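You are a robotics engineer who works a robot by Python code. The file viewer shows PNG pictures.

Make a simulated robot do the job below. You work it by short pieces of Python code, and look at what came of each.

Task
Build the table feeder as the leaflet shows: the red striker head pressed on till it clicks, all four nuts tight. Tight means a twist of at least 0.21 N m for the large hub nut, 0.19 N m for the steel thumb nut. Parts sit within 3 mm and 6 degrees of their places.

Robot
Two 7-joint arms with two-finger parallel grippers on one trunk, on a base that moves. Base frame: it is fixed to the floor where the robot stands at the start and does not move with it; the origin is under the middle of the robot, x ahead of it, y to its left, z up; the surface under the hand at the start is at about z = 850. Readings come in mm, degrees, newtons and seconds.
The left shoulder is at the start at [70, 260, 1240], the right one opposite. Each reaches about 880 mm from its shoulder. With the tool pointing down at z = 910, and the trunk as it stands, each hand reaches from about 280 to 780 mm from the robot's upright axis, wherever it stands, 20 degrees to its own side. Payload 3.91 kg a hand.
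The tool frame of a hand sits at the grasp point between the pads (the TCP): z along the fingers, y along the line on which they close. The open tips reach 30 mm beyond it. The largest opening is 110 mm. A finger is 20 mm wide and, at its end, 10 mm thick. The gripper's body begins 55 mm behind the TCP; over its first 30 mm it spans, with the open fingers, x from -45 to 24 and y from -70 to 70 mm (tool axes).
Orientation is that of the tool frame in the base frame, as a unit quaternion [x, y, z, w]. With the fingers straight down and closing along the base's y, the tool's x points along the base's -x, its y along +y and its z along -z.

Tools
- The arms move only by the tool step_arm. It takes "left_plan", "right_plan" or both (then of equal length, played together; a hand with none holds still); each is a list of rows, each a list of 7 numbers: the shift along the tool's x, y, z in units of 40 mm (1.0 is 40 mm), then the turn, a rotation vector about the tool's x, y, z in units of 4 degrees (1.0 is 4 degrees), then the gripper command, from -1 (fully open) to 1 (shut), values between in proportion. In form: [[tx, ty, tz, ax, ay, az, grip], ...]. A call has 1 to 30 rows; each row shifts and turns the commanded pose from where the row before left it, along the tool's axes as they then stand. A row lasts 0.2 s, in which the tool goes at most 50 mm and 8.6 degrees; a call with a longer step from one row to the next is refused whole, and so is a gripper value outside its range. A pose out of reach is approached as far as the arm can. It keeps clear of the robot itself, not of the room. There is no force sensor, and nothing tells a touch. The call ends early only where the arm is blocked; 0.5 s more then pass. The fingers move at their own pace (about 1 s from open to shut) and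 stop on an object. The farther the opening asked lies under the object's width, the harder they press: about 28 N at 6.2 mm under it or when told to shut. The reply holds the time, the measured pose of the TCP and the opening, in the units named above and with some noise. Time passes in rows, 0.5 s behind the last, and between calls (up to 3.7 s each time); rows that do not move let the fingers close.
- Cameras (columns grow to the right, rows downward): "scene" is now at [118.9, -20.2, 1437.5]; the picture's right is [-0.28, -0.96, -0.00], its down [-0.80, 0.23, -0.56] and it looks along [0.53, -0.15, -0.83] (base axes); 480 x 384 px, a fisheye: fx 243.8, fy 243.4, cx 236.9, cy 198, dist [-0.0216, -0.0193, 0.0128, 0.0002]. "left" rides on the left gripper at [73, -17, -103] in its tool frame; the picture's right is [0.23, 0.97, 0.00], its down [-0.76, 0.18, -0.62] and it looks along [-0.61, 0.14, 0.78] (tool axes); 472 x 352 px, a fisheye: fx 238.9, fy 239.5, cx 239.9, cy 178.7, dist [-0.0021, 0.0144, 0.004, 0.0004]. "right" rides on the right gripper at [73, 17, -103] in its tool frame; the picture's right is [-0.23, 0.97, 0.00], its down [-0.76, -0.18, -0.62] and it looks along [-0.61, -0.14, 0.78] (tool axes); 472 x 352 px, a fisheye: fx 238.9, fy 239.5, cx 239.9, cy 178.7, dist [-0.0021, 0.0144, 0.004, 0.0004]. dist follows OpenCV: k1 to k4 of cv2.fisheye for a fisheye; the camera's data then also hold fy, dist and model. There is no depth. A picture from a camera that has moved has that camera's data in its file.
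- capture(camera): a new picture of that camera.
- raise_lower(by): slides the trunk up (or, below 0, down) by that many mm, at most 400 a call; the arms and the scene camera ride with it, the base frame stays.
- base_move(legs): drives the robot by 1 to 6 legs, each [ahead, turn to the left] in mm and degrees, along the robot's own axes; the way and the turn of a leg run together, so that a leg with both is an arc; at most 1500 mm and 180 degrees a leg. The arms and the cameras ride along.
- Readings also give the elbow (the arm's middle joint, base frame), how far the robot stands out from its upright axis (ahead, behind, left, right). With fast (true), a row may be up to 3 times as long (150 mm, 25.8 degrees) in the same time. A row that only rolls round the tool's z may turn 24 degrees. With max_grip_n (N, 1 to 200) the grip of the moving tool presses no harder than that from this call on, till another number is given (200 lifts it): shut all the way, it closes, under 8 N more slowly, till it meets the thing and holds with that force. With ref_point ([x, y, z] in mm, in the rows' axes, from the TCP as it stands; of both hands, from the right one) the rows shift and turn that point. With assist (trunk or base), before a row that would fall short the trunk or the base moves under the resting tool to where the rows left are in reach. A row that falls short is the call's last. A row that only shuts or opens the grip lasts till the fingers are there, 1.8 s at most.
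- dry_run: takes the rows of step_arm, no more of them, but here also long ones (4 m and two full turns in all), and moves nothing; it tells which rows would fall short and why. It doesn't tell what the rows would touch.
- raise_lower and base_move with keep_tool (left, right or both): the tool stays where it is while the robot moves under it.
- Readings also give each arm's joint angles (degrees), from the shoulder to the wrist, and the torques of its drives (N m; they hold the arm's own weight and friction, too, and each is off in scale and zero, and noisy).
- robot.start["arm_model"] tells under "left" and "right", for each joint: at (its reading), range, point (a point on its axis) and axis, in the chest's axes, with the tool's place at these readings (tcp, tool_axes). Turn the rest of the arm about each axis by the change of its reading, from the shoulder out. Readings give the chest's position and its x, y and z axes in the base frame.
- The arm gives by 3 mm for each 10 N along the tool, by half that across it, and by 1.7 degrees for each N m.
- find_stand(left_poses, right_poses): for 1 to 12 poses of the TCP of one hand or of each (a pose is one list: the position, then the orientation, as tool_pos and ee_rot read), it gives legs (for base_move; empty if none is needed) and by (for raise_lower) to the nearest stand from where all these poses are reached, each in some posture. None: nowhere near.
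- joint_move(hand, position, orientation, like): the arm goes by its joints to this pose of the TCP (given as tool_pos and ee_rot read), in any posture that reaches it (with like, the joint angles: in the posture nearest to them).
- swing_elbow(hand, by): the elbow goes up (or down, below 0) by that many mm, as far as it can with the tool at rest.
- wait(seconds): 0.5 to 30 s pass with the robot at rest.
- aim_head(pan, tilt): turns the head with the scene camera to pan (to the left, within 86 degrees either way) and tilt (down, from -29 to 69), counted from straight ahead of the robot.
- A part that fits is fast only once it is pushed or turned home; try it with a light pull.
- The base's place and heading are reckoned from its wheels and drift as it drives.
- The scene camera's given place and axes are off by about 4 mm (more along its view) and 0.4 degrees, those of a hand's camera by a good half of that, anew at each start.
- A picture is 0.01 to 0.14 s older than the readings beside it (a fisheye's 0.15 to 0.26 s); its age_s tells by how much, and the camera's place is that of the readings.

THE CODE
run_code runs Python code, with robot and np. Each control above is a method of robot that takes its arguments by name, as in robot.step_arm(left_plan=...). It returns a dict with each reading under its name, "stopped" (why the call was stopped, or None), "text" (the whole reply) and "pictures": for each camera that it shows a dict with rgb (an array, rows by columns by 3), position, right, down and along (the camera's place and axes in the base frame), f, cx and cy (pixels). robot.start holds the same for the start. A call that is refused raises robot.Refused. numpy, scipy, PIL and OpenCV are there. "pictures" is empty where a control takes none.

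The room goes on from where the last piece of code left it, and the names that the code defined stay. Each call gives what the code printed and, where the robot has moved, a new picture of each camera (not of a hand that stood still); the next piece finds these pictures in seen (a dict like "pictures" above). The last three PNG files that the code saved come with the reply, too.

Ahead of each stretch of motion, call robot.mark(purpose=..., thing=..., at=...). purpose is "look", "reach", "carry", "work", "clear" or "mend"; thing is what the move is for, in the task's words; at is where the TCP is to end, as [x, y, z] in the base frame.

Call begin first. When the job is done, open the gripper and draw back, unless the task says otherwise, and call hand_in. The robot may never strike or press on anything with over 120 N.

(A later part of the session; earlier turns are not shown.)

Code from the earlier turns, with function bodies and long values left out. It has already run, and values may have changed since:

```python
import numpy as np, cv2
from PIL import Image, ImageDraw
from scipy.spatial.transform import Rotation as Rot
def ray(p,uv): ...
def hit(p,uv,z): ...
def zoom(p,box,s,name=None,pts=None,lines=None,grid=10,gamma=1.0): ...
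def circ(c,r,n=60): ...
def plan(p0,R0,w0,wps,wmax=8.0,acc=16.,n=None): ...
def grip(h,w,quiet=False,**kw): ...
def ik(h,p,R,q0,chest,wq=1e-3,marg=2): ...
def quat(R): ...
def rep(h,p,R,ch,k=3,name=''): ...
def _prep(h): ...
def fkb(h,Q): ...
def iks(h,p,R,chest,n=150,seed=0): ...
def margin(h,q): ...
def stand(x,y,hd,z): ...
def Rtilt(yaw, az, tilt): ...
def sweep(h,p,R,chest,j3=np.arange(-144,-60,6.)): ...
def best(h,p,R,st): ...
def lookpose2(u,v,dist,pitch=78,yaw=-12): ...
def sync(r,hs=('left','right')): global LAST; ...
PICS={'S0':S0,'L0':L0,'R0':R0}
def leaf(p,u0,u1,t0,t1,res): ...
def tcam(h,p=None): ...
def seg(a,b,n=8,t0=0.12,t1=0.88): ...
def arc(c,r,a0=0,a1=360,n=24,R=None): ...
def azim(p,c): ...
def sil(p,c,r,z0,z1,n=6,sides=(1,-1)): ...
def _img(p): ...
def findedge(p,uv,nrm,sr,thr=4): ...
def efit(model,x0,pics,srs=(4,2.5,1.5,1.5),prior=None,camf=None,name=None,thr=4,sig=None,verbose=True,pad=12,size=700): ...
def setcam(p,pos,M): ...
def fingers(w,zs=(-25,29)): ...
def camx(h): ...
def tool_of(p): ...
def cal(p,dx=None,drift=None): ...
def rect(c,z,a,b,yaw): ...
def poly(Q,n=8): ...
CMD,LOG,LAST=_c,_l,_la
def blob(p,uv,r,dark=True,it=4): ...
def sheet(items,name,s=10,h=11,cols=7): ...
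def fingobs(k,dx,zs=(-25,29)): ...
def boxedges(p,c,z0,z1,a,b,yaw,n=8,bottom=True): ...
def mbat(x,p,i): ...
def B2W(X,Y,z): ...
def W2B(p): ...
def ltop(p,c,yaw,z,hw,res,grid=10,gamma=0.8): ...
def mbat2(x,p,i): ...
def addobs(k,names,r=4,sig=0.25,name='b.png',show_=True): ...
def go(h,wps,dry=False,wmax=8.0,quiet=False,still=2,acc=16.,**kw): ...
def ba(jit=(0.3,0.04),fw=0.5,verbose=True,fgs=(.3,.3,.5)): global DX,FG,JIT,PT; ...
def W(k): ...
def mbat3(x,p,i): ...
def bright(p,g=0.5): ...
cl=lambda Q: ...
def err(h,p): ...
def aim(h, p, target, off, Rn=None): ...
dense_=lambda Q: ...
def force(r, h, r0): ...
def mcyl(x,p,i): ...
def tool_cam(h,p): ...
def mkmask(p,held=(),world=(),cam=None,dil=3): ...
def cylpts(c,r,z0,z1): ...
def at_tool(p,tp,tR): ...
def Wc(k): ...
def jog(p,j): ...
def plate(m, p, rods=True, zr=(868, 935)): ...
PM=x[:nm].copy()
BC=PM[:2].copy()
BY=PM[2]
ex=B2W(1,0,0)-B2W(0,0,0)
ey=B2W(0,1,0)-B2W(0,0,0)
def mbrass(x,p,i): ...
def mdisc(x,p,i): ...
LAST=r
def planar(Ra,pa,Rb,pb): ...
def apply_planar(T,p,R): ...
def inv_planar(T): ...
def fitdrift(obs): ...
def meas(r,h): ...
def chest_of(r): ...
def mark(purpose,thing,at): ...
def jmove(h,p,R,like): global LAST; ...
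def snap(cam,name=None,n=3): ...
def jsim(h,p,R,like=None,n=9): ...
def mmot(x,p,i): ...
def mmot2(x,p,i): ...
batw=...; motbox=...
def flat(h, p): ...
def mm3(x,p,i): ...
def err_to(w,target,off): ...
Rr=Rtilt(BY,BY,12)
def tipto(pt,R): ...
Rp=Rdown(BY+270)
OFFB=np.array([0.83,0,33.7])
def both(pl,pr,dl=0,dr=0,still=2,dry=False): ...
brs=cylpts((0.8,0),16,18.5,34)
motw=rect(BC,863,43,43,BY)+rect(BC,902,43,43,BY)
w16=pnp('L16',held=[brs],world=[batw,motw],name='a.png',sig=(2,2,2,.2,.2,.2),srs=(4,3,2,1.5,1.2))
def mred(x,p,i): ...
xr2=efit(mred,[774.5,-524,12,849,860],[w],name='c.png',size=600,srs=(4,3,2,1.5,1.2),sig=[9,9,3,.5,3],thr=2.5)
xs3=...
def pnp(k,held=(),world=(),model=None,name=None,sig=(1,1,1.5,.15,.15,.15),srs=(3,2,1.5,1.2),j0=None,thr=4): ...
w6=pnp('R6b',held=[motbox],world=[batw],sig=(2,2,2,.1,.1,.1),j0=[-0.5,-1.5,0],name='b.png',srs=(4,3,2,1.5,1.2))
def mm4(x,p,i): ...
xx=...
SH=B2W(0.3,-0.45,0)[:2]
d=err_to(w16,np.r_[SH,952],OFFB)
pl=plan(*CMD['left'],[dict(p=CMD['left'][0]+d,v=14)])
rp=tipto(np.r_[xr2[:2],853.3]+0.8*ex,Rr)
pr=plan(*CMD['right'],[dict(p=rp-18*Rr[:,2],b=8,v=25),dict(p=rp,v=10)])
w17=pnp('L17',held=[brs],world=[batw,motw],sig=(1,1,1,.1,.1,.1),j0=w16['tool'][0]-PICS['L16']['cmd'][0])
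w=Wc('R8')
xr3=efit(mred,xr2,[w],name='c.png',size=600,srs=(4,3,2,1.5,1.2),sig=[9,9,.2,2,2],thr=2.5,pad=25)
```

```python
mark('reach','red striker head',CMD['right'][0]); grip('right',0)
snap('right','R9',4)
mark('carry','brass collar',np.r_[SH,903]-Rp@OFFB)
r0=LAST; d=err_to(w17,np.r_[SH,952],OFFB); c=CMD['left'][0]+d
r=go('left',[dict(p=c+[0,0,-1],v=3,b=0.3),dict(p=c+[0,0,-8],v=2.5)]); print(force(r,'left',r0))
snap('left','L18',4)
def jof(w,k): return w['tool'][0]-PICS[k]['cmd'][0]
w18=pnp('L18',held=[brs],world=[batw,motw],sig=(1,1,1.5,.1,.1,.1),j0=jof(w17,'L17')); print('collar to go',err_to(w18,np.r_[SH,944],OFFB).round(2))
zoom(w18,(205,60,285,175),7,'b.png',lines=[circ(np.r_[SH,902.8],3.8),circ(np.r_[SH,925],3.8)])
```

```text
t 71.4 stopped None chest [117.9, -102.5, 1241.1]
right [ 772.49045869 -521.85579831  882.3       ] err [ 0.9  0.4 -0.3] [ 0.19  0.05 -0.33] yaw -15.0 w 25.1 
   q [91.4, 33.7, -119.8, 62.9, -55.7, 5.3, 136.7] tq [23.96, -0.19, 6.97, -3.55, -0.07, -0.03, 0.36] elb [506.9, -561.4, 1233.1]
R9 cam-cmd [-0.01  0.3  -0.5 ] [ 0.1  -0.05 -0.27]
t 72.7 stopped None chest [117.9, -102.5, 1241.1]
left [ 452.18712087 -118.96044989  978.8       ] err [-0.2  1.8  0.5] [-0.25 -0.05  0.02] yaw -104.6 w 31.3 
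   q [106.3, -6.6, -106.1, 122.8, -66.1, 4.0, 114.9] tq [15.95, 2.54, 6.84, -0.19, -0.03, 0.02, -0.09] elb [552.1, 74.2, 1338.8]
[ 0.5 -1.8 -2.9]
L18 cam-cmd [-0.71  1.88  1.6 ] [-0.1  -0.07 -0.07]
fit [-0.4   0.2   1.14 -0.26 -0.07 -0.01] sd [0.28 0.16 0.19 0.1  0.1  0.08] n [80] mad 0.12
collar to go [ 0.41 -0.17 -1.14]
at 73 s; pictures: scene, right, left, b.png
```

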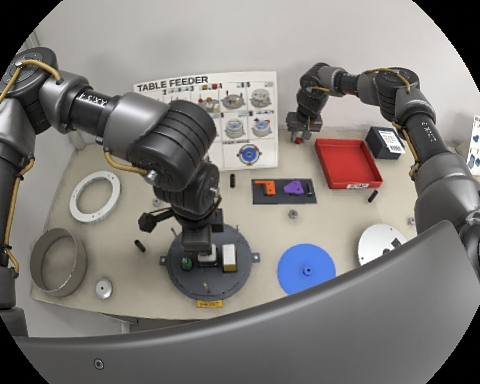

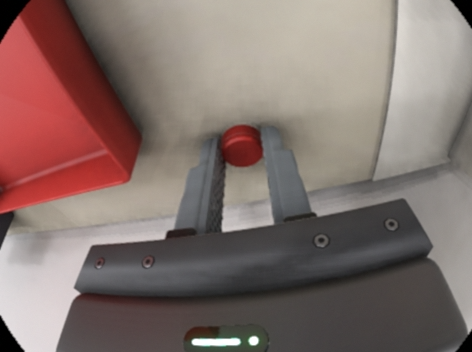

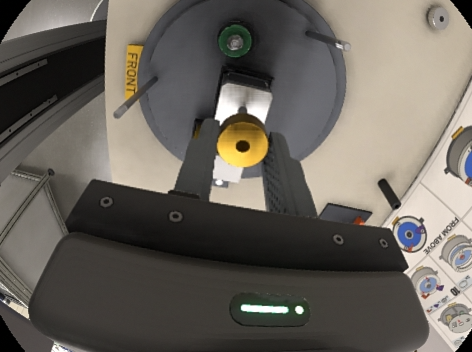

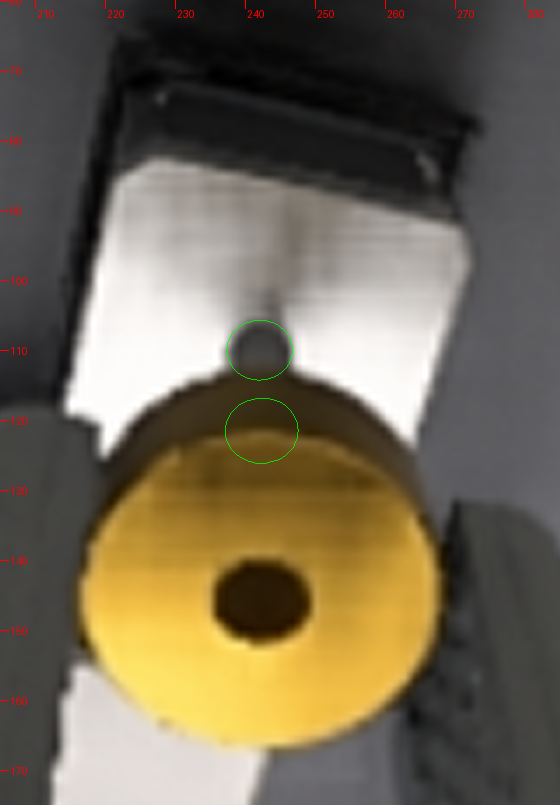

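```python
r0=LAST
r=go('left',dict(p=CMD['left'][0]+[0.2,-0.1,-8],v=4),still=0); fz=force(r,'left',r0); lag=meas(r,'left')[0][2]-CMD['left'][0][2]; print(fz,lag)
if lag<2.5 and fz[2]<7:
    r=go('left',[dict(p=CMD['left'][0]+[0,0,-28],v=12,b=1),dict(p=CMD['left'][0]+[0,0,-34.3],v=4)]); print(force(r,'left',r0))
snap('left','L19',4)
w19=pnp('L19',held=[brs],world=[batw,motw],sig=(1,1,1.5,.1,.1,.1),j0=jof(w18,'L18')); print('collar to go',err_to(w19,np.r_[SH,902.8],OFFB).round(2))
zoom(w19,(195,85,295,200),7,'b.png',lines=[circ(np.r_[SH,949],3.3)])
```

```text
t 73.6 stopped None chest [117.9, -102.5, 1241.1]
left [ 451.88835443 -117.96008065  971.        ] err [-0.7  2.9  0.7] [-0.23  0.11  0.02] yaw -104.6 w 31.3 
   q [105.2, -6.9, -107.0, 122.3, -66.0, 2.9, 114.5] tq [15.14, 1.61, 7.02, -0.21, 0.03, -0.07, -0.11] elb [553.6, 72.8, 1331.4]
[0.9 1.5 2.2] 0.6747055161217759
t 75.1 stopped None chest [118.8, -103.1, 1242.8]
left [ 452.18662753 -119.36044958  937.3       ] err [-0.4  1.5  1.3] [-0.18 -0.14  0.02] yaw -104.6 w 31.3 
   q [101.3, -8.2, -111.1, 120.4, -64.8, -1.6, 113.1] tq [14.62, 0.76, 6.33, 0.71, 0.28, 0.38, -0.01] elb [558.1, 62.5, 1305.2]
[3.1 0.3 2.9]
L19 cam-cmd [-1.87  1.53  2.94] [-0.13 -0.18 -0.04]
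fit [-0.69 -0.36  0.51 -0.11 -0.26  0.06] sd [0.18 0.08 0.13 0.08 0.09 0.06] n [75] mad 0.09
collar to go [ 0.78  0.21 -0.55]
at 75 s; pictures: scene, left, b.png
```

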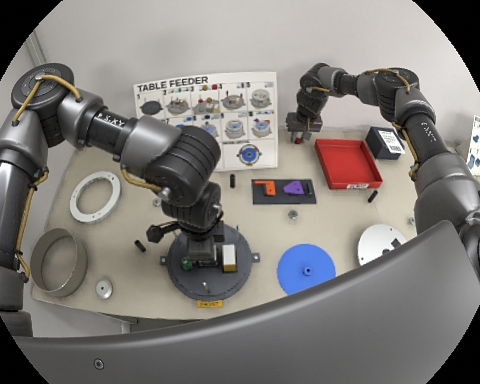

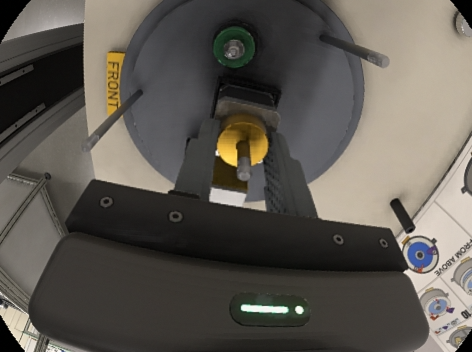

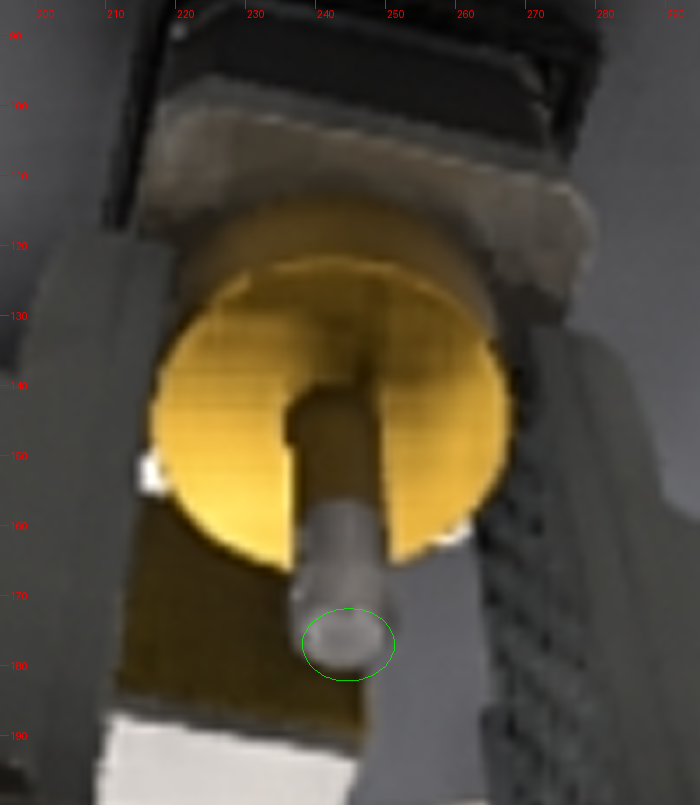

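```python
def onaxis(p,uv,c):
    # height at which the ray passes the upright axis through c
    d=ray(p,uv); o=np.asarray(p['position']); t=((np.array(c[:2])-o[:2])@d[:2])/(d[:2]@d[:2]); q=o+t*d; return round(q[2],2),(q[:2]-c[:2]).round(2)
f10=flat('left',PICS['L10'])
print('stem tip, collar top above foot',onaxis(f10,(242.3,161.7),[0.8,-0.3]),onaxis(f10,(242.3,153.8),[0.8,-0.3]),'foot -48')
a=zoom(f10,(220,125,265,170),14,lines=[circ([0.8,-0.3,-8],5.3),circ([0.8,-0.3,0.3],2)]); b=zoom(w19,(212,25,257,70),14,lines=[circ(B2W(-18,52.4,896),12.2)],pts=[B2W(-18,52.4,911.5)])
Image.fromarray(np.hstack([a,b])).save('a.png')
w=Wc('R9'); w['mask']=mkmask(w,dil=0)
xr4=efit(mred,xr3,[w],name='c.png',size=600,srs=(2,1.5,1.2),sig=[9,9,.1,.5,.5],thr=2.5,pad=25)
OFFR=w['tool'][1].T@(xr4[[0,1,3]]-w['tool'][0]); print(OFFR)
def mtube(x,p,i):
    a=azim(p,x); return sil(p,x,x[2],x[3]+3,x[4]-3,10)+[arc([x[0],x[1],x[3]],x[2],a-60,a+60,7),arc([x[0],x[1],x[4]],x[2],a+100,a+260,9),arc([x[0],x[1],x[4]],x[5],0,360,10)]
pp=[Wc('L13'),Wc('L4')]
for q in pp: q['mask']=mkmask(q,dil=1)
xt1=efit(mtube,[530,46,7,849.5,896.6,3.2],pp+[W('L0')],name='b.png',size=500,srs=(3,2,1.5,1.2),sig=[9,9,1,.5,2,1],thr=2)
```

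```text
stem tip, collar top above foot (np.float64(-2.07), array([-0.11,  0.41])) (np.float64(-10.09), array([-0.09,  0.34])) foot -48
fit [ 776.91 -523.98   12.69  848.86  860.  ] sd [0.39 0.2  0.08 0.5  0.43] n [25] mad 0.06
[ 1.54983117 -0.28983485 34.20498638]
fit [530.45  46.85   7.24 852.25 898.69   4.33] sd [0.13 0.13 0.06 0.26 0.26 0.31] n [38, 25, 39] mad 0.13
at 75 s; pictures: a.png, c.png, b.png
```

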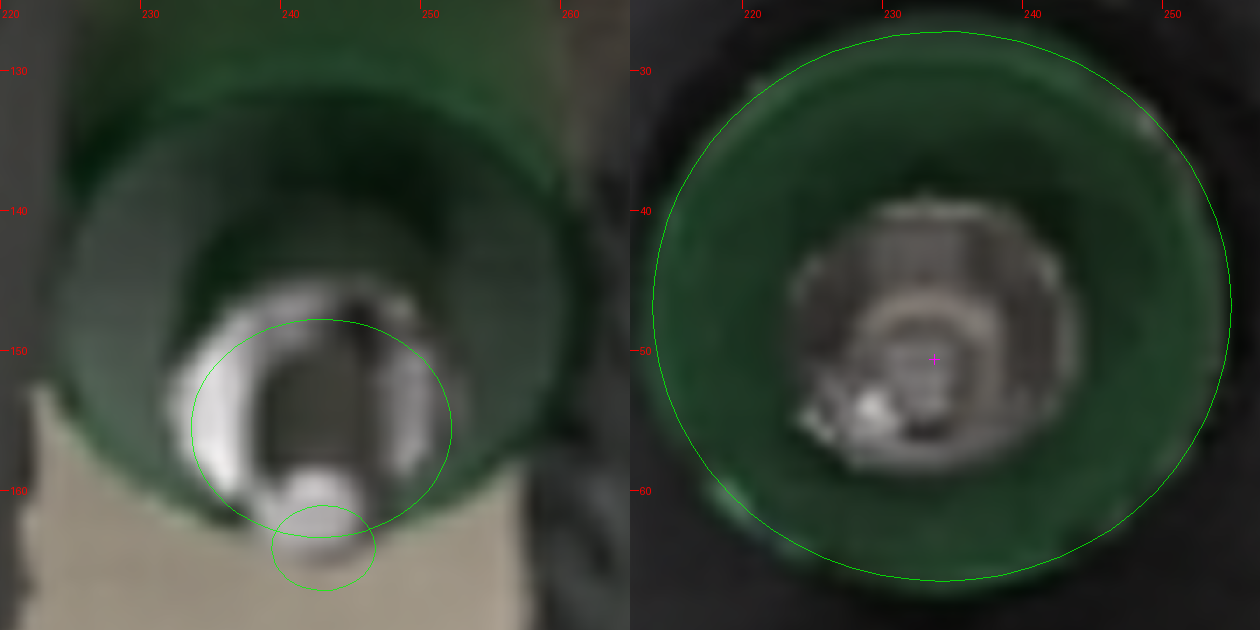

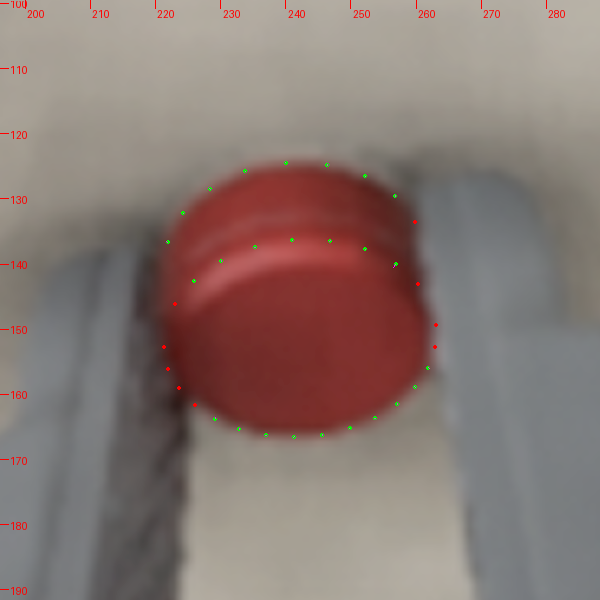

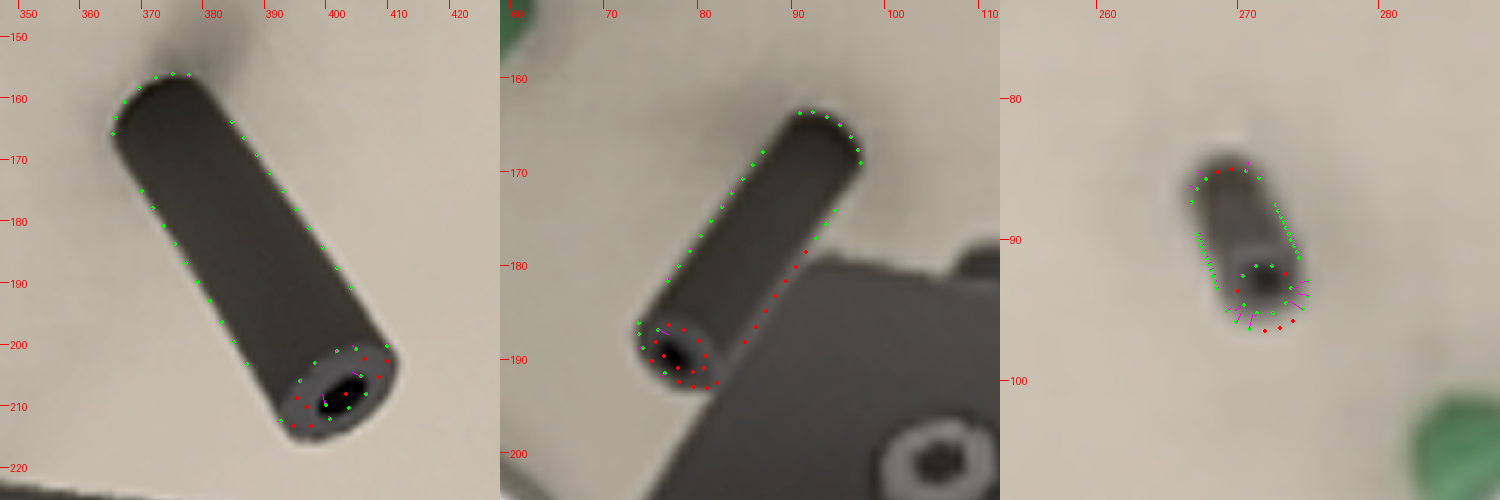

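```python
print(W2B(hit(w19,(233,51.5),909.3)))
ST=B2W(-18.2,52.2,0)[:2]
Rr2=Rot.from_euler('z',90,degrees=True).as_matrix()@Rr
mark('clear','brass collar',CMD['left'][0]+[0,0,70]); grip('left',46,quiet=True)
sp=np.r_[530.5,46.6,902]
wl=[dict(p=CMD['left'][0]+[0,0,72],b=35),dict(p=sp+[0,0,100],w=36,b=45),dict(p=sp+[0,0,35],b=5),dict(p=sp,v=20)]
tg=np.r_[ST,932]-Rr2@OFFR
wr=[dict(p=CMD['right'][0]-60*Rr[:,2],b=30),dict(p=B2W(300,-312,985),R=Rtilt(BY+10,BY+10,12),b=60),dict(p=B2W(170,-190,1015),R=Rtilt(BY+45,BY+45,12),b=90),dict(p=np.r_[tg[:2],1015],R=Rr2,b=35),dict(p=tg,v=25)]
pl=plan(*CMD['left'],wl); pr=plan(*CMD['right'],wr); print(len(pl),len(pr))
r=both(pl,pr,dry=True)
if 'every row' in r['text']:
    mark('carry','red striker head',np.r_[ST,901.3]-Rr2@OFFR); r=both(pl,pr)
    snap('right','R10',4); snap('left','L20',4)
```

```text
[-18.27293912  51.55281411]
11 19
19 rows: every row is in reach
t 80.3 stopped None chest [117.4, -103.0, 1241.2]
left [530.99278172  47.74248295 902.3       ] err [0.5 1.1 0.3] [-0.23  0.11 -0.15] yaw -104.8 w 36.1 
   q [97.5, 20.7, -118.9, 123.0, -64.0, -7.9, 85.5] tq [17.0, -0.54, 6.45, 0.87, 0.03, 0.08, -0.08] elb [558.2, 254.3, 1273.7]
right [447.1491616  -68.65419813 967.1       ] err [0.  0.9 1.3] [-0.08 -0.25 -0.09] yaw 75.3 w 25.1 
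   q [102.6, -5.9, -106.2, 125.4, -61.3, -9.3, 142.1] tq [18.21, 2.85, 8.37, -1.6, -0.01, 0.0, 0.42] elb [549.1, -304.8, 1313.1]
R10 cam-cmd [ 0.64  0.68 -0.68] [-0.03 -0.17 -0.06]
L20 cam-cmd [-0.63  1.23  0.3 ] [ 0.    0.03 -0.2 ]
at 80 s; pictures: scene, right, left
```

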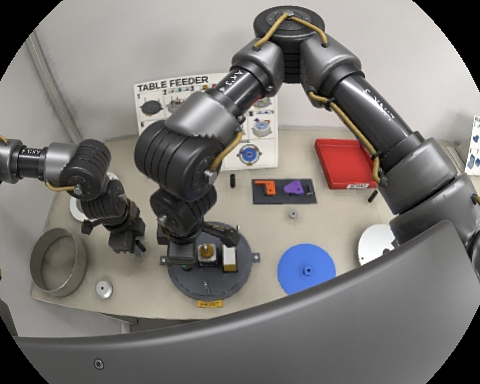

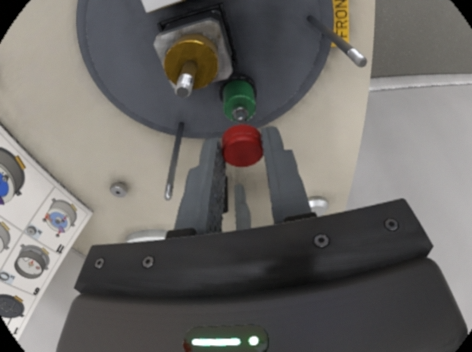

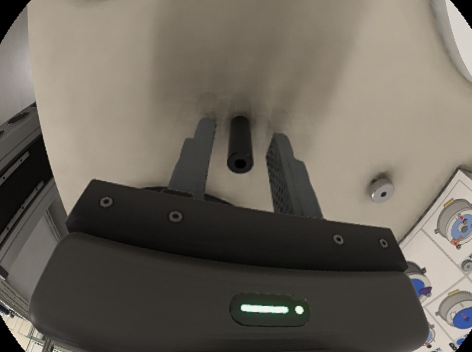

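```python
Rb=Rr.T  # world-up axes seen from the tool
redh=[OFFR+Rb@v for v in cylpts((0,0),13,0,11.5)]
solw=cylpts(ST,13,863,910); shw=cylpts(SH,16,902,918); shw2=cylpts(SH,4.5,902,949)
w10=pnp('R10',held=[redh],world=[batw,motw,solw,shw2],name='a.png',sig=(2,2,2,.15,.15,.15),srs=(4,3,2,1.5,1.2)); print('to go',err_to(w10,np.r_[ST,932],OFFR).round(2))
tp,tR=w10['tool']; rb=tp+tR@OFFR
zoom(bright(w10,.7),(210,70,275,172),10,'b.png',lines=[circ(np.r_[ST,896],12.2),circ(np.r_[ST,901.3],5.4),circ(np.r_[ST,909.3],2),circ(rb,12.7),circ(rb+[0,0,11.1],12.7)])
zoom(bright(w10,.7),(215,75,265,128),16,'c.png')
```

```text
fit [-0.24 -1.98  1.07  0.07 -0.09  0.18] sd [0.22 0.15 0.18 0.07 0.12 0.12] n [64] mad 0.09
to go [ 0.2   1.93 -1.08]
at 80 s; pictures: a.png, b.png, c.png
```

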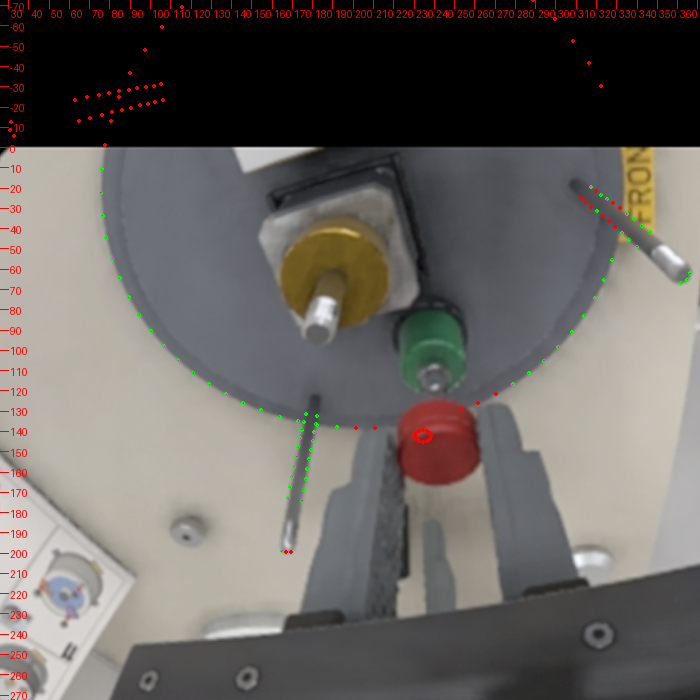

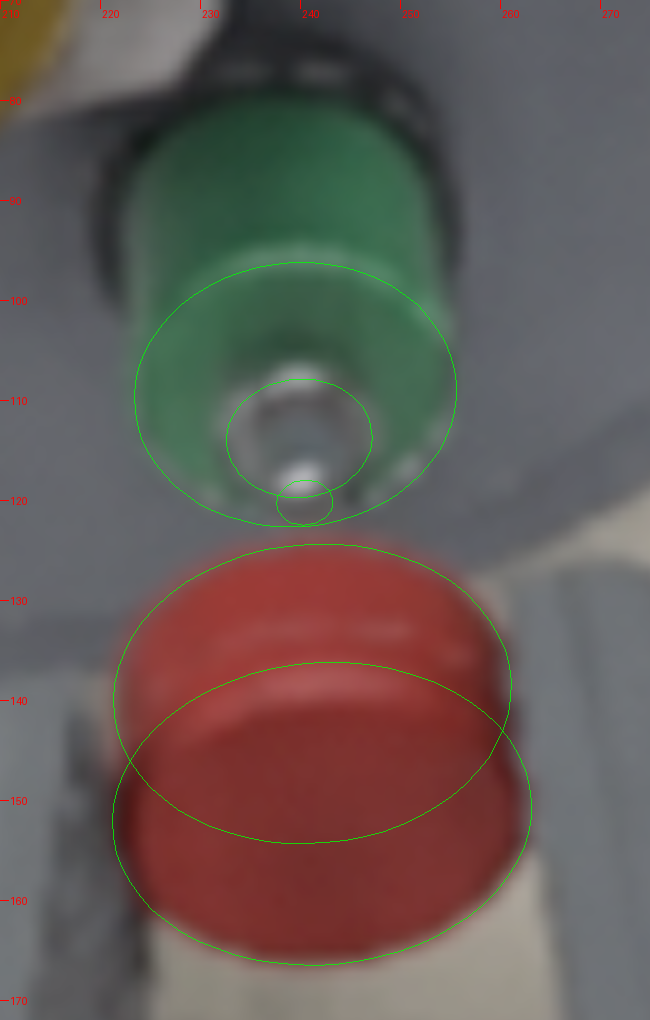

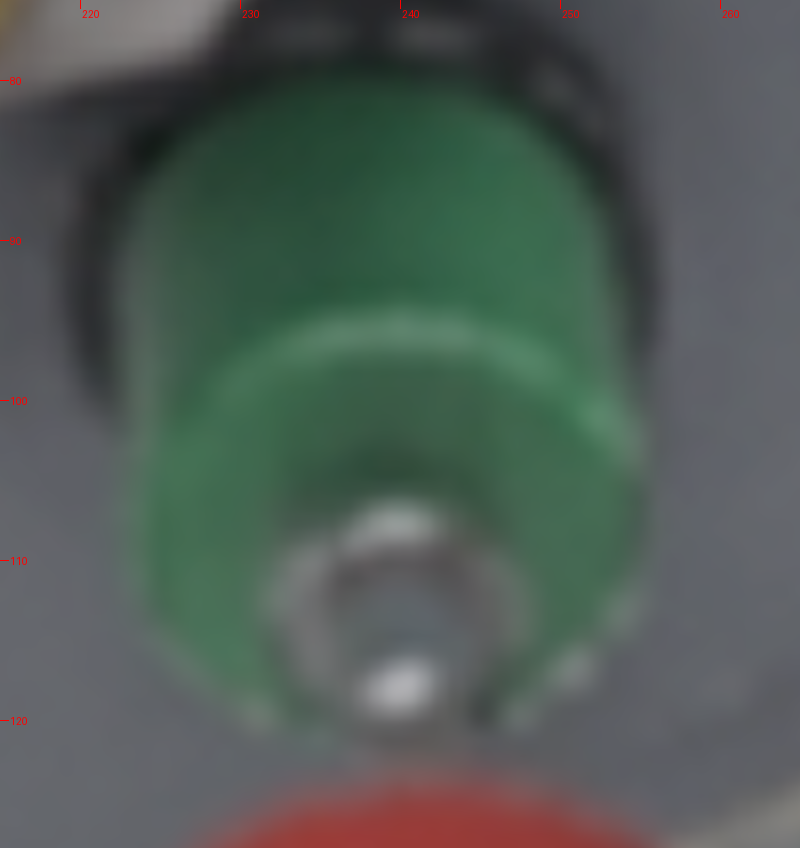

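```python
ST=B2W(-18.3,51.8,0)[:2]
d=err_to(w10,np.r_[ST,912],OFFR); print(d)
r=go('right',[dict(p=CMD['right'][0]+d+[0,0,8],v=10,b=2),dict(p=CMD['right'][0]+d,v=6)])
snap('right','R11',4)
w11=pnp('R11',held=[redh],world=[batw,motw,solw,shw2],sig=(1,1,1,.15,.15,.15),j0=jof(w10,'R10')); print('to go',err_to(w11,np.r_[ST,912],OFFR).round(2))
tp,tR=w11['tool']; rb=tp+tR@OFFR
zoom(bright(w11,.7),(210,75,275,172),10,'b.png',lines=[circ(np.r_[ST,895.3],12.3),circ(np.r_[ST,872],12.3),circ(rb,12.7)])
```

```text
[  0.00230004   1.57061816 -21.080476  ]
t 81.3 stopped None chest [117.4, -102.8, 1241.2]
right [447.35076479 -67.35444578 944.1       ] err [ 0.2  0.6 -0.6] [-0.08 -0.25 -0.09] yaw 75.3 w 25.1 
   q [99.6, -6.7, -108.4, 123.6, -61.0, -12.0, 140.4] tq [18.24, 1.56, 8.4, -1.31, -0.03, -0.12, 0.43] elb [551.6, -298.4, 1295.6]
R11 cam-cmd [ 0.39  1.78 -0.05] [-0.06 -0.15 -0.17]
fit [ 0.33 -0.04  0.01  0.1   0.    0.18] sd [0.16 0.13 0.16 0.07 0.11 0.12] n [60] mad 0.07
to go [-0.28  0.02 -0.01]
at 81 s; pictures: scene, right, b.png
```

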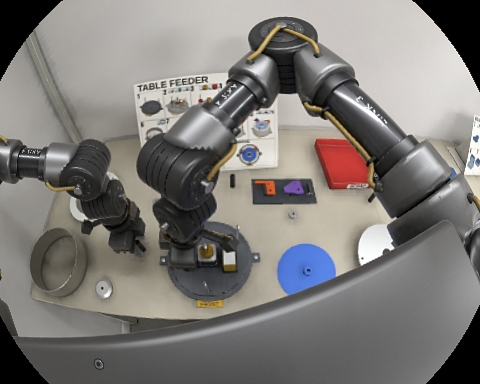

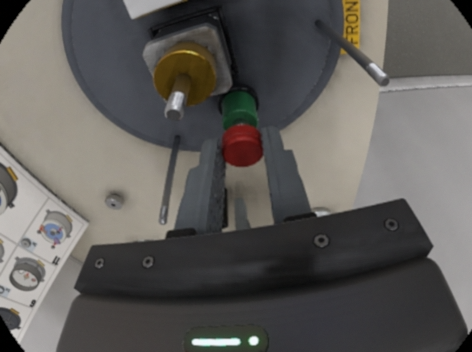

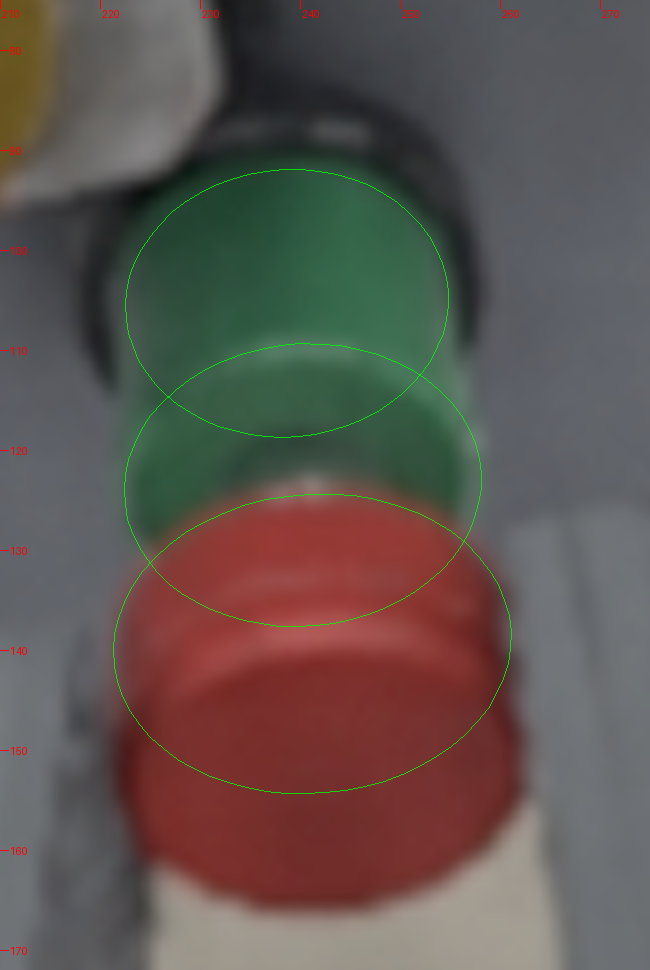

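```python
r0=LAST; c0=CMD['right'][0]+[-0.25,0,0]
mark('work','red striker head',c0+[0,0,-11])
r=go('right',dict(p=c0+[0,0,-11],v=3)); print(force(r,'right',r0))
snap('right','R12',4)
def redcheck(k):
    w=pnp(k,held=[redh],world=[batw,motw,solw,shw2],sig=(1,1,3,.2,.2,.2),j0=jof(w11,'R11')+[0,0,max(0,LAST['right_tool_pos'][2]-CMD['right'][0][2])],srs=(4,3,2,1.5,1.2))
    tp,tR=w['tool']; rb=tp+tR@OFFR; print('head foot',W2B(rb).round(2),rb[2].round(2))
    zoom(bright(w,.7),(210,85,275,172),10,'b.png',lines=[circ(np.r_[ST,895.3],12.3),circ(rb,12.7),circ(rb+[0,0,11.1],12.7)]); return w
w12=redcheck('R12')
```

```text
t 82.6 stopped None chest [116.4, -103.3, 1241.4]
right [445.75101267 -67.15247259 936.2       ] err [-1.1  0.8  2.5] [ 0.01 -0.18 -0.09] yaw 75.3 w 25.1 
   q [98.4, -6.9, -109.2, 123.0, -60.9, -13.1, 139.7] tq [15.85, 1.66, 6.07, -1.26, -0.16, 0.14, 0.4] elb [550.2, -299.7, 1288.7]
[-0.2  0.3  8.7]
R12 cam-cmd [0.77 1.98 1.46] [ 0.15 -0.29 -0.06]
fit [ 0.07  0.84 -0.39  0.23 -0.12  0.16] sd [0.17 0.14 0.17 0.07 0.13 0.14] n [58] mad 0.07
head foot [-18.36  52.71] 903.14
at 83 s; pictures: scene, right, b.png
```

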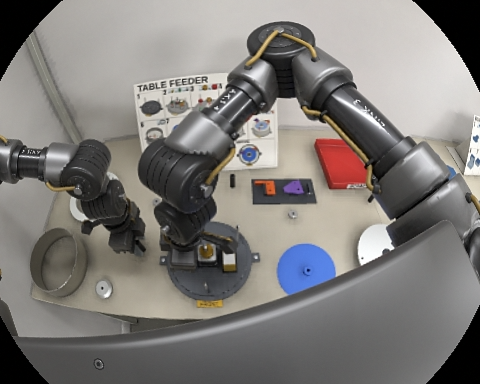

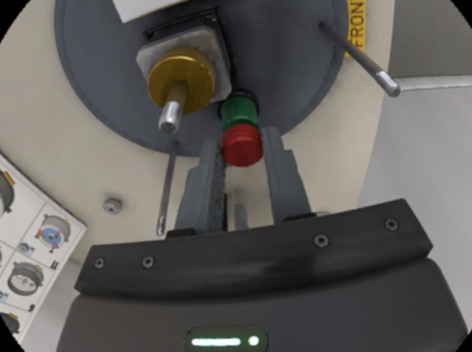

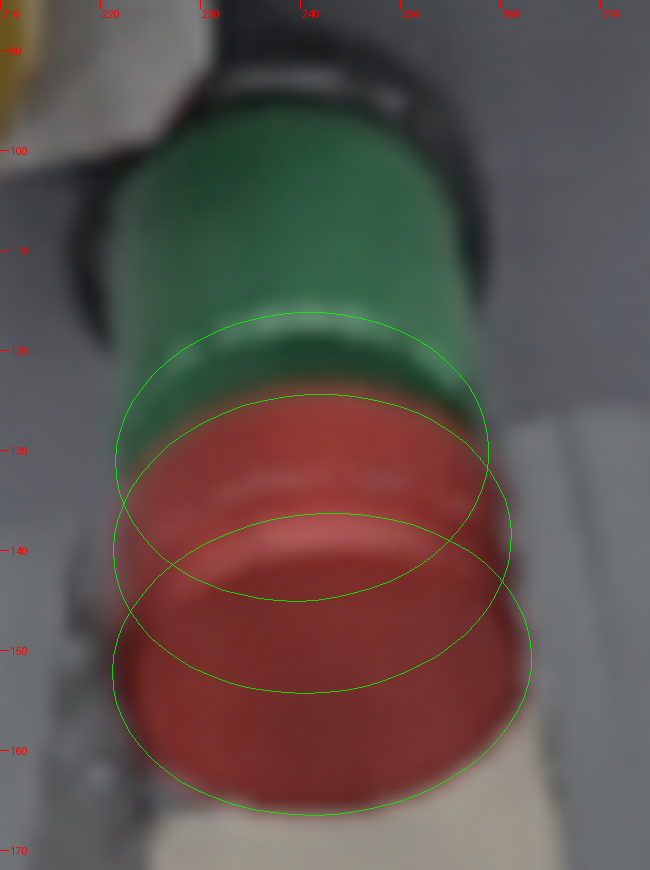

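```python
r=go('right',dict(p=c0+[0,0,-16]+0.3*ey,v=2)); print(force(r,'right',r0))
snap('right','R13',4); w13=redcheck('R13')
```

```text
t 83.7 stopped None chest [116.4, -103.0, 1240.4]
right [446.65212199 -66.25358328 935.1       ] err [-0.3  1.4  6.4] [ 0.08 -0.27 -0.09] yaw 75.3 w 25.1 
   q [98.8, -7.1, -109.8, 122.9, -60.0, -13.2, 139.7] tq [13.7, 0.43, 4.08, -1.23, -0.11, 0.2, 0.4] elb [550.4, -298.4, 1290.8]
[ 0.3 -1.3 17.4]
R13 cam-cmd [-0.25  1.31  5.96] [ 0.09 -0.28 -0.04]
fit [ 0.14  0.53 -0.32  0.34 -0.24  0.13] sd [0.18 0.15 0.17 0.07 0.14 0.15] n [58] mad 0.09
head foot [-18.16  52.81] 902.12
at 84 s; pictures: scene, b.png
```

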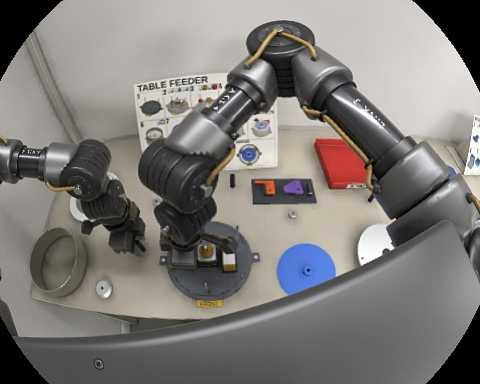

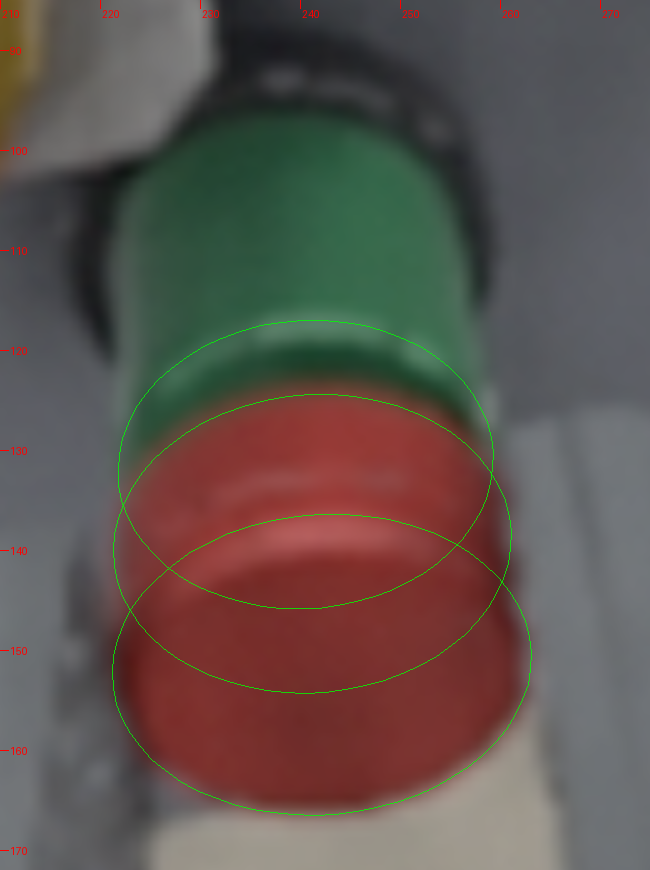

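```python
r=go('right',dict(p=c0+[0,0,-19.5]+0.3*ey,v=2)); print(force(r,'right',r0))
snap('right','R14',4); w14=redcheck('R14')
```

```text
t 84.6 stopped None chest [116.2, -103.2, 1240.4]
right [447.3526148  -65.85444692 933.3       ] err [0.4 1.8 8.1] [ 0.3  -0.53 -0.2 ] yaw 75.2 w 25.1 
   q [98.4, -7.1, -110.0, 122.7, -59.9, -13.7, 139.5] tq [12.09, -0.18, 2.98, -1.24, -0.22, 0.46, 0.33] elb [551.3, -302.8, 1286.3]
[ 0.8 -2.1 22.9]
R14 cam-cmd [1.63 1.65 6.69] [ 0.34 -0.35 -0.21]
fit [ 0.31  0.82 -0.92  0.53 -0.23  0.15] sd [0.17 0.14 0.16 0.07 0.13 0.15] n [58] mad 0.06
head foot [-18.11  53.23] 899.73
at 85 s; pictures: scene, b.png
```

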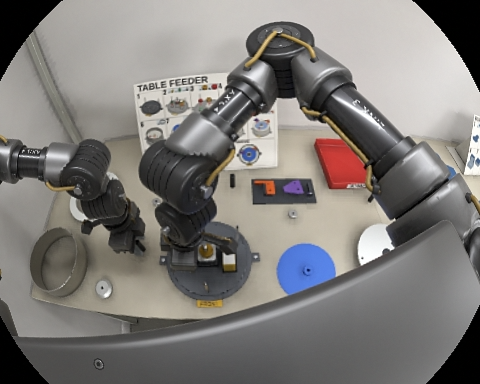

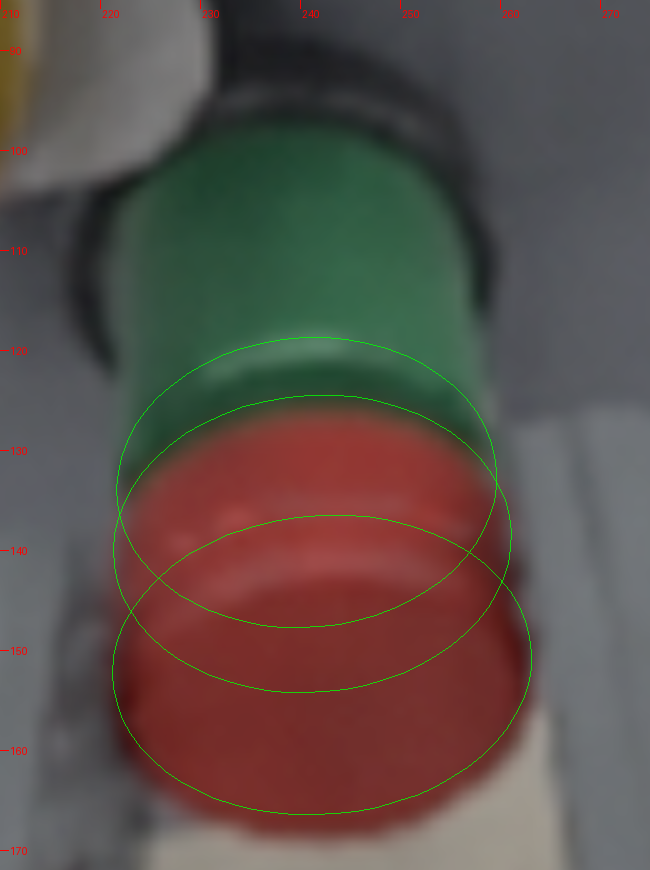

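```python
cN=CMD['right'][0]+[0,0,7.5]
r=go('right',dict(p=cN+[0,0,4],v=4)); print(force(r,'right',r0))
snap('right','R15',4); w15=redcheck('R15')
Image.fromarray(np.hstack([zoom(bright(PICS[k],.7),(210,85,275,175),7) for k in('R13','R14','R15')])).save('a.png')
```

```text
t 86.3 stopped None chest [117.7, -102.5, 1240.5]
right [447.35002479 -67.95444532 936.6       ] err [ 0.4 -0.3 -0.1] [ 0.01 -0.18 -0.09] yaw 75.3 w 25.1 
   q [98.9, -7.0, -109.6, 123.0, -60.3, -12.9, 139.8] tq [17.39, 2.44, 8.15, -0.99, 0.04, -0.09, 0.37] elb [554.2, -297.9, 1285.9]
[0.2 0.9 1. ]
R15 cam-cmd [ 0.9   1.8  -1.57] [-0.02 -0.18 -0.1 ]
fit [ 0.66  1.   -1.24  0.12 -0.03  0.2 ] sd [0.16 0.13 0.16 0.07 0.12 0.14] n [59] mad 0.09
head foot [-17.87  53.23] 902.77
at 86 s; pictures: scene, right, b.png, a.png
```

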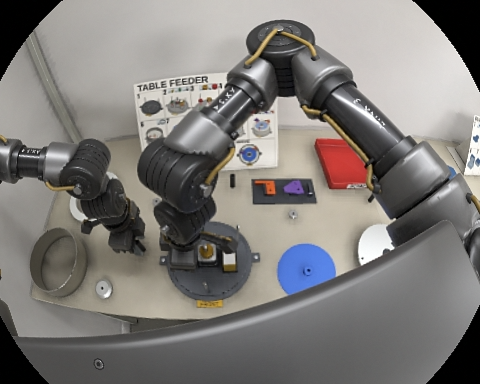

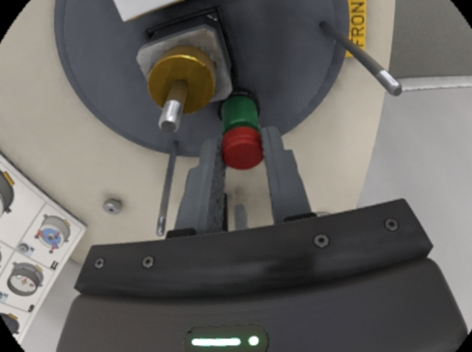

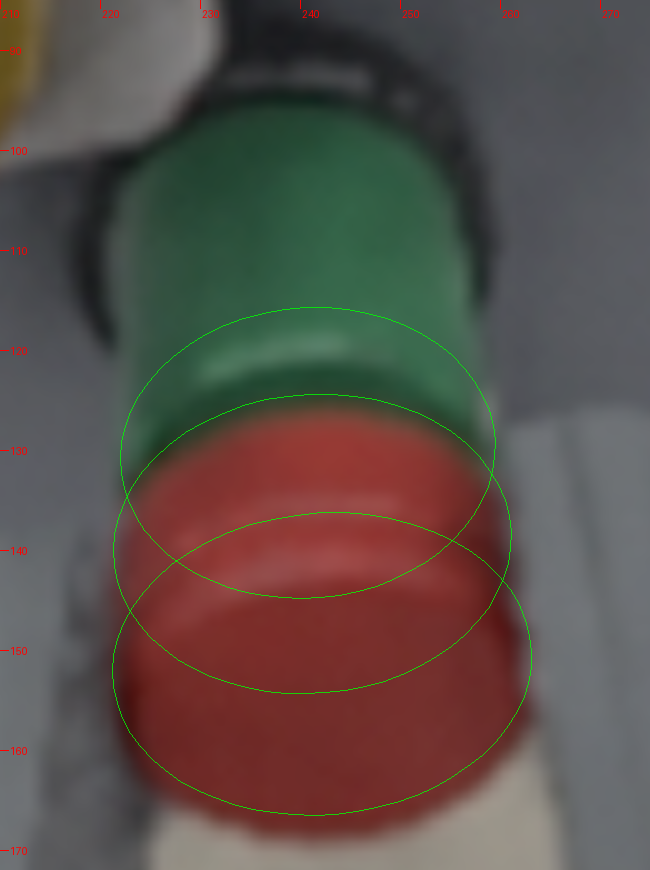

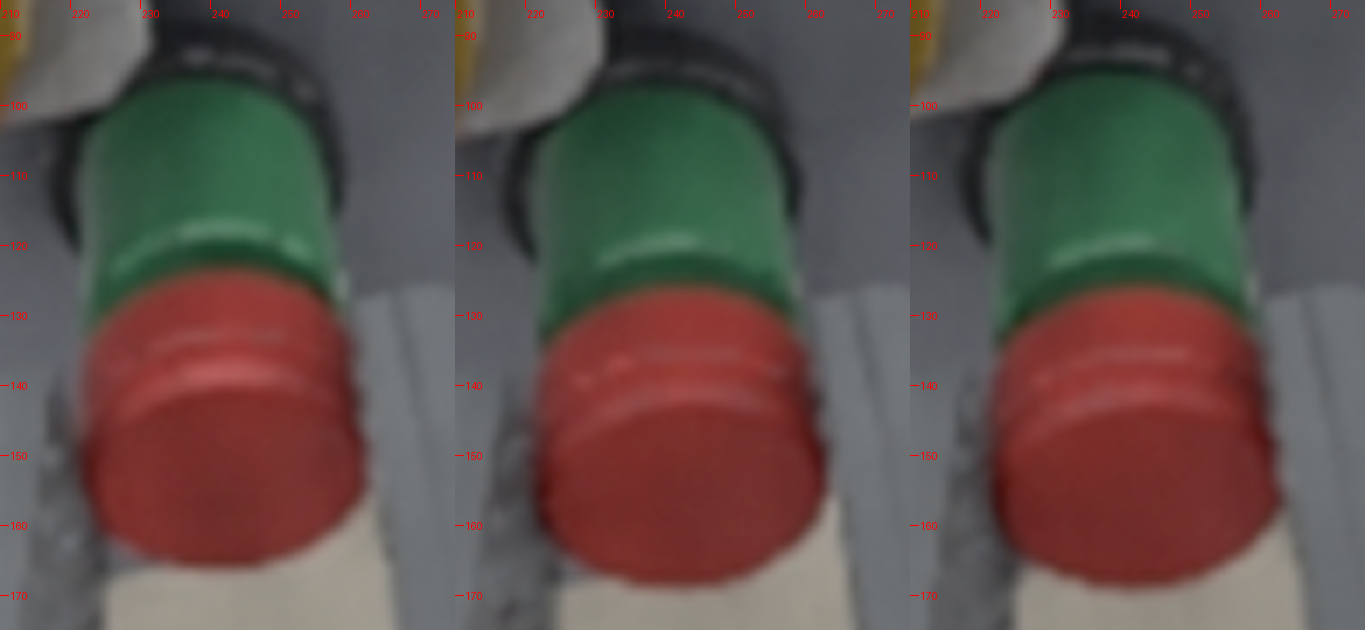

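```python
def zring(w,uv,c,r):
    # height of the near edge of a ring of radius r about the upright axis c
    az=np.radians(azim(w,c)); return onaxis(w,uv,np.array(c[:2])+r*np.array([np.cos(az),np.sin(az)]))[0]
print('bare: body edge',zring(w10,(239.8,95.6),ST,11.8),'shoulder edge',zring(w10,(239.7,107.5),ST,5.2))
c13=B2W(-18.2,52.6,0)
print('R13: body edge',zring(w13,(241.5,117.9),c13,11.8),'head foot',zring(w13,(242,123.3),c13,12.4))
print('R12: body edge',zring(w12,(241,116.8),c13,11.8),'head foot',zring(w12,(242,123.3),c13,12.4))
print('R15: body edge',zring(w15,(241.5,119.5),c13,11.8),'head foot',zring(w15,(242,125.6),c13,12.4))
w=Wc('L20'); w['mask']=mkmask(w,dil=1); wb=bright(w,0.6)
def mtube(x,p,i):
    a=azim(p,x); return sil(p,x,x[2],x[3]+10,x[4]-3,10)+[arc([x[0],x[1],x[3]],x[2],a-60,a+60,7),arc([x[0],x[1],x[4]],x[2],a+100,a+260,9),arc([x[0],x[1],x[4]],x[5],0,360,14)]
c=hit(w,(240,162),896.6); print(c)
xt1=efit(mtube,[c[0],c[1],7,849.5,896.6,3.2],[wb],name='b.png',size=600,srs=(2,1.5,1.2),sig=[9,9,1,.5,1,1],thr=2)
print(w['tool'][1].T@(xt1[[0,1,3]]-w['tool'][0]))
```

```text
bare: body edge 895.17 shoulder edge 901.08
R13: body edge 894.58 head foot 900.95
R12: body edge 894.2 head foot 901.84
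R15: body edge 897.56 head foot 904.52
[529.25659838  44.82421068 896.6       ]
fit [529.14  45.66   7.16 849.36 898.99   3.02] sd [0.05 0.38 0.07 0.69 0.57 0.08] n [50] mad 0.12
[-1.25405364 -1.07333035 52.63833757]
at 86 s; pictures: b.png
```

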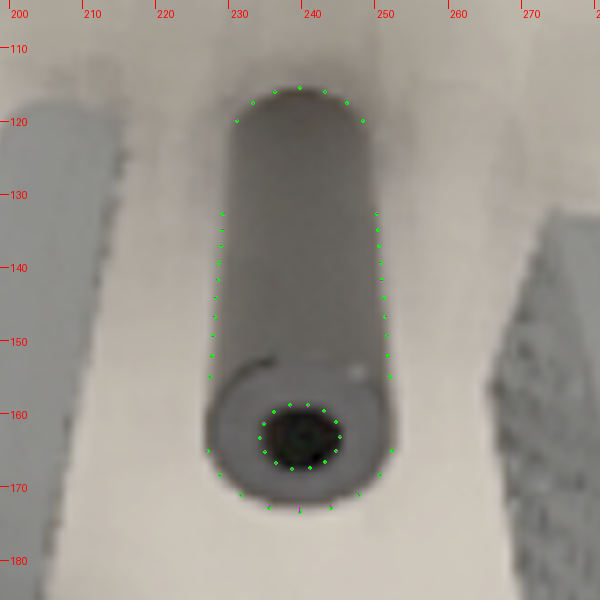

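```python
go('right',dict(p=cN+[0,0,0.3]-0.5*ey,v=3),still=0,quiet=True)
mark('clear','red striker head',CMD['right'][0]+[0,0,60]); grip('right',40)
snap('right','R16',3)
mark('reach','black spacer',CMD['left'][0]); grip('left',0)
snap('left','L21',4)
def tubefit(k,x0=None,name='b.png',h=None):
    p=PICS[k]; f=flat(p['cam'],p); f['mask']=mkmask(f,dil=0); f=bright(f,0.6); zb=849.5-p['cmd'][0][2]
    c=hit(f,x0,zb+49.5)
    def m(x,p,i):
        a=azim(p,x); return sil(p,x,x[2],x[3]+3,x[3]+19,6)+[arc([x[0],x[1],x[3]],x[2],a-60,a+60,9),arc([x[0],x[1],x[4]],x[2],a+120,a+240,9),arc([x[0],x[1],x[4]],x[5],0,360,16)]
    x=efit(m,[c[0],c[1],7.1,zb,zb+49.5,3.05],[f],name=name,size=600,srs=(2,1.5,1.2),sig=[9,9,.15,.7,2,.3],thr=2,prior=lambda x:[(x[4]-x[3]-49.5)/0.5])
    return np.array([x[0],-x[1],-x[3]])
OFFS=tubefit('L21',(241.5,163)); print(OFFS)
zoom(bright(PICS['R16'],.7),(200,80,285,180),7,'a.png')
```

```text
t 87.8 stopped None chest [117.6, -102.6, 1240.5]
right [445.64940941 -68.45234827 932.8       ] err [-1.2 -0.3 -0.2] [ 0.17 -0.2  -0.08] yaw 75.3 w 40.0 
   q [98.3, -7.0, -110.0, 123.2, -60.2, -13.9, 139.8] tq [18.22, 1.41, 8.44, -1.5, -0.02, -0.01, 0.37] elb [552.7, -299.8, 1280.6]
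R16 cam-cmd [-0.5   0.69 -2.14] [ 0.13 -0.33 -0.13]
t 88.6 stopped None chest [117.5, -102.7, 1240.5]
left [530.39401551  48.74322219 902.8       ] err [-0.1  2.1  0.8] [-0.23  0.11 -0.15] yaw -104.8 w 14.2 
   q [97.6, 20.8, -118.8, 123.0, -64.0, -7.7, 85.4] tq [17.11, -0.79, 6.32, 0.94, -0.03, 0.04, -0.11] elb [558.1, 254.4, 1274.2]
L21 cam-cmd [0.25 1.57 1.63] [-0.02  0.01 -0.1 ]
fit [ -0.52   0.13   6.76 -52.42  -2.25   3.05] sd [0.47 0.14 0.14 0.91 0.73 0.1 ] n [35] mad 0.11
[-0.51610893 -0.12769062 52.4186365 ]
at 89 s; pictures: scene, right, left, b.png, a.png
```

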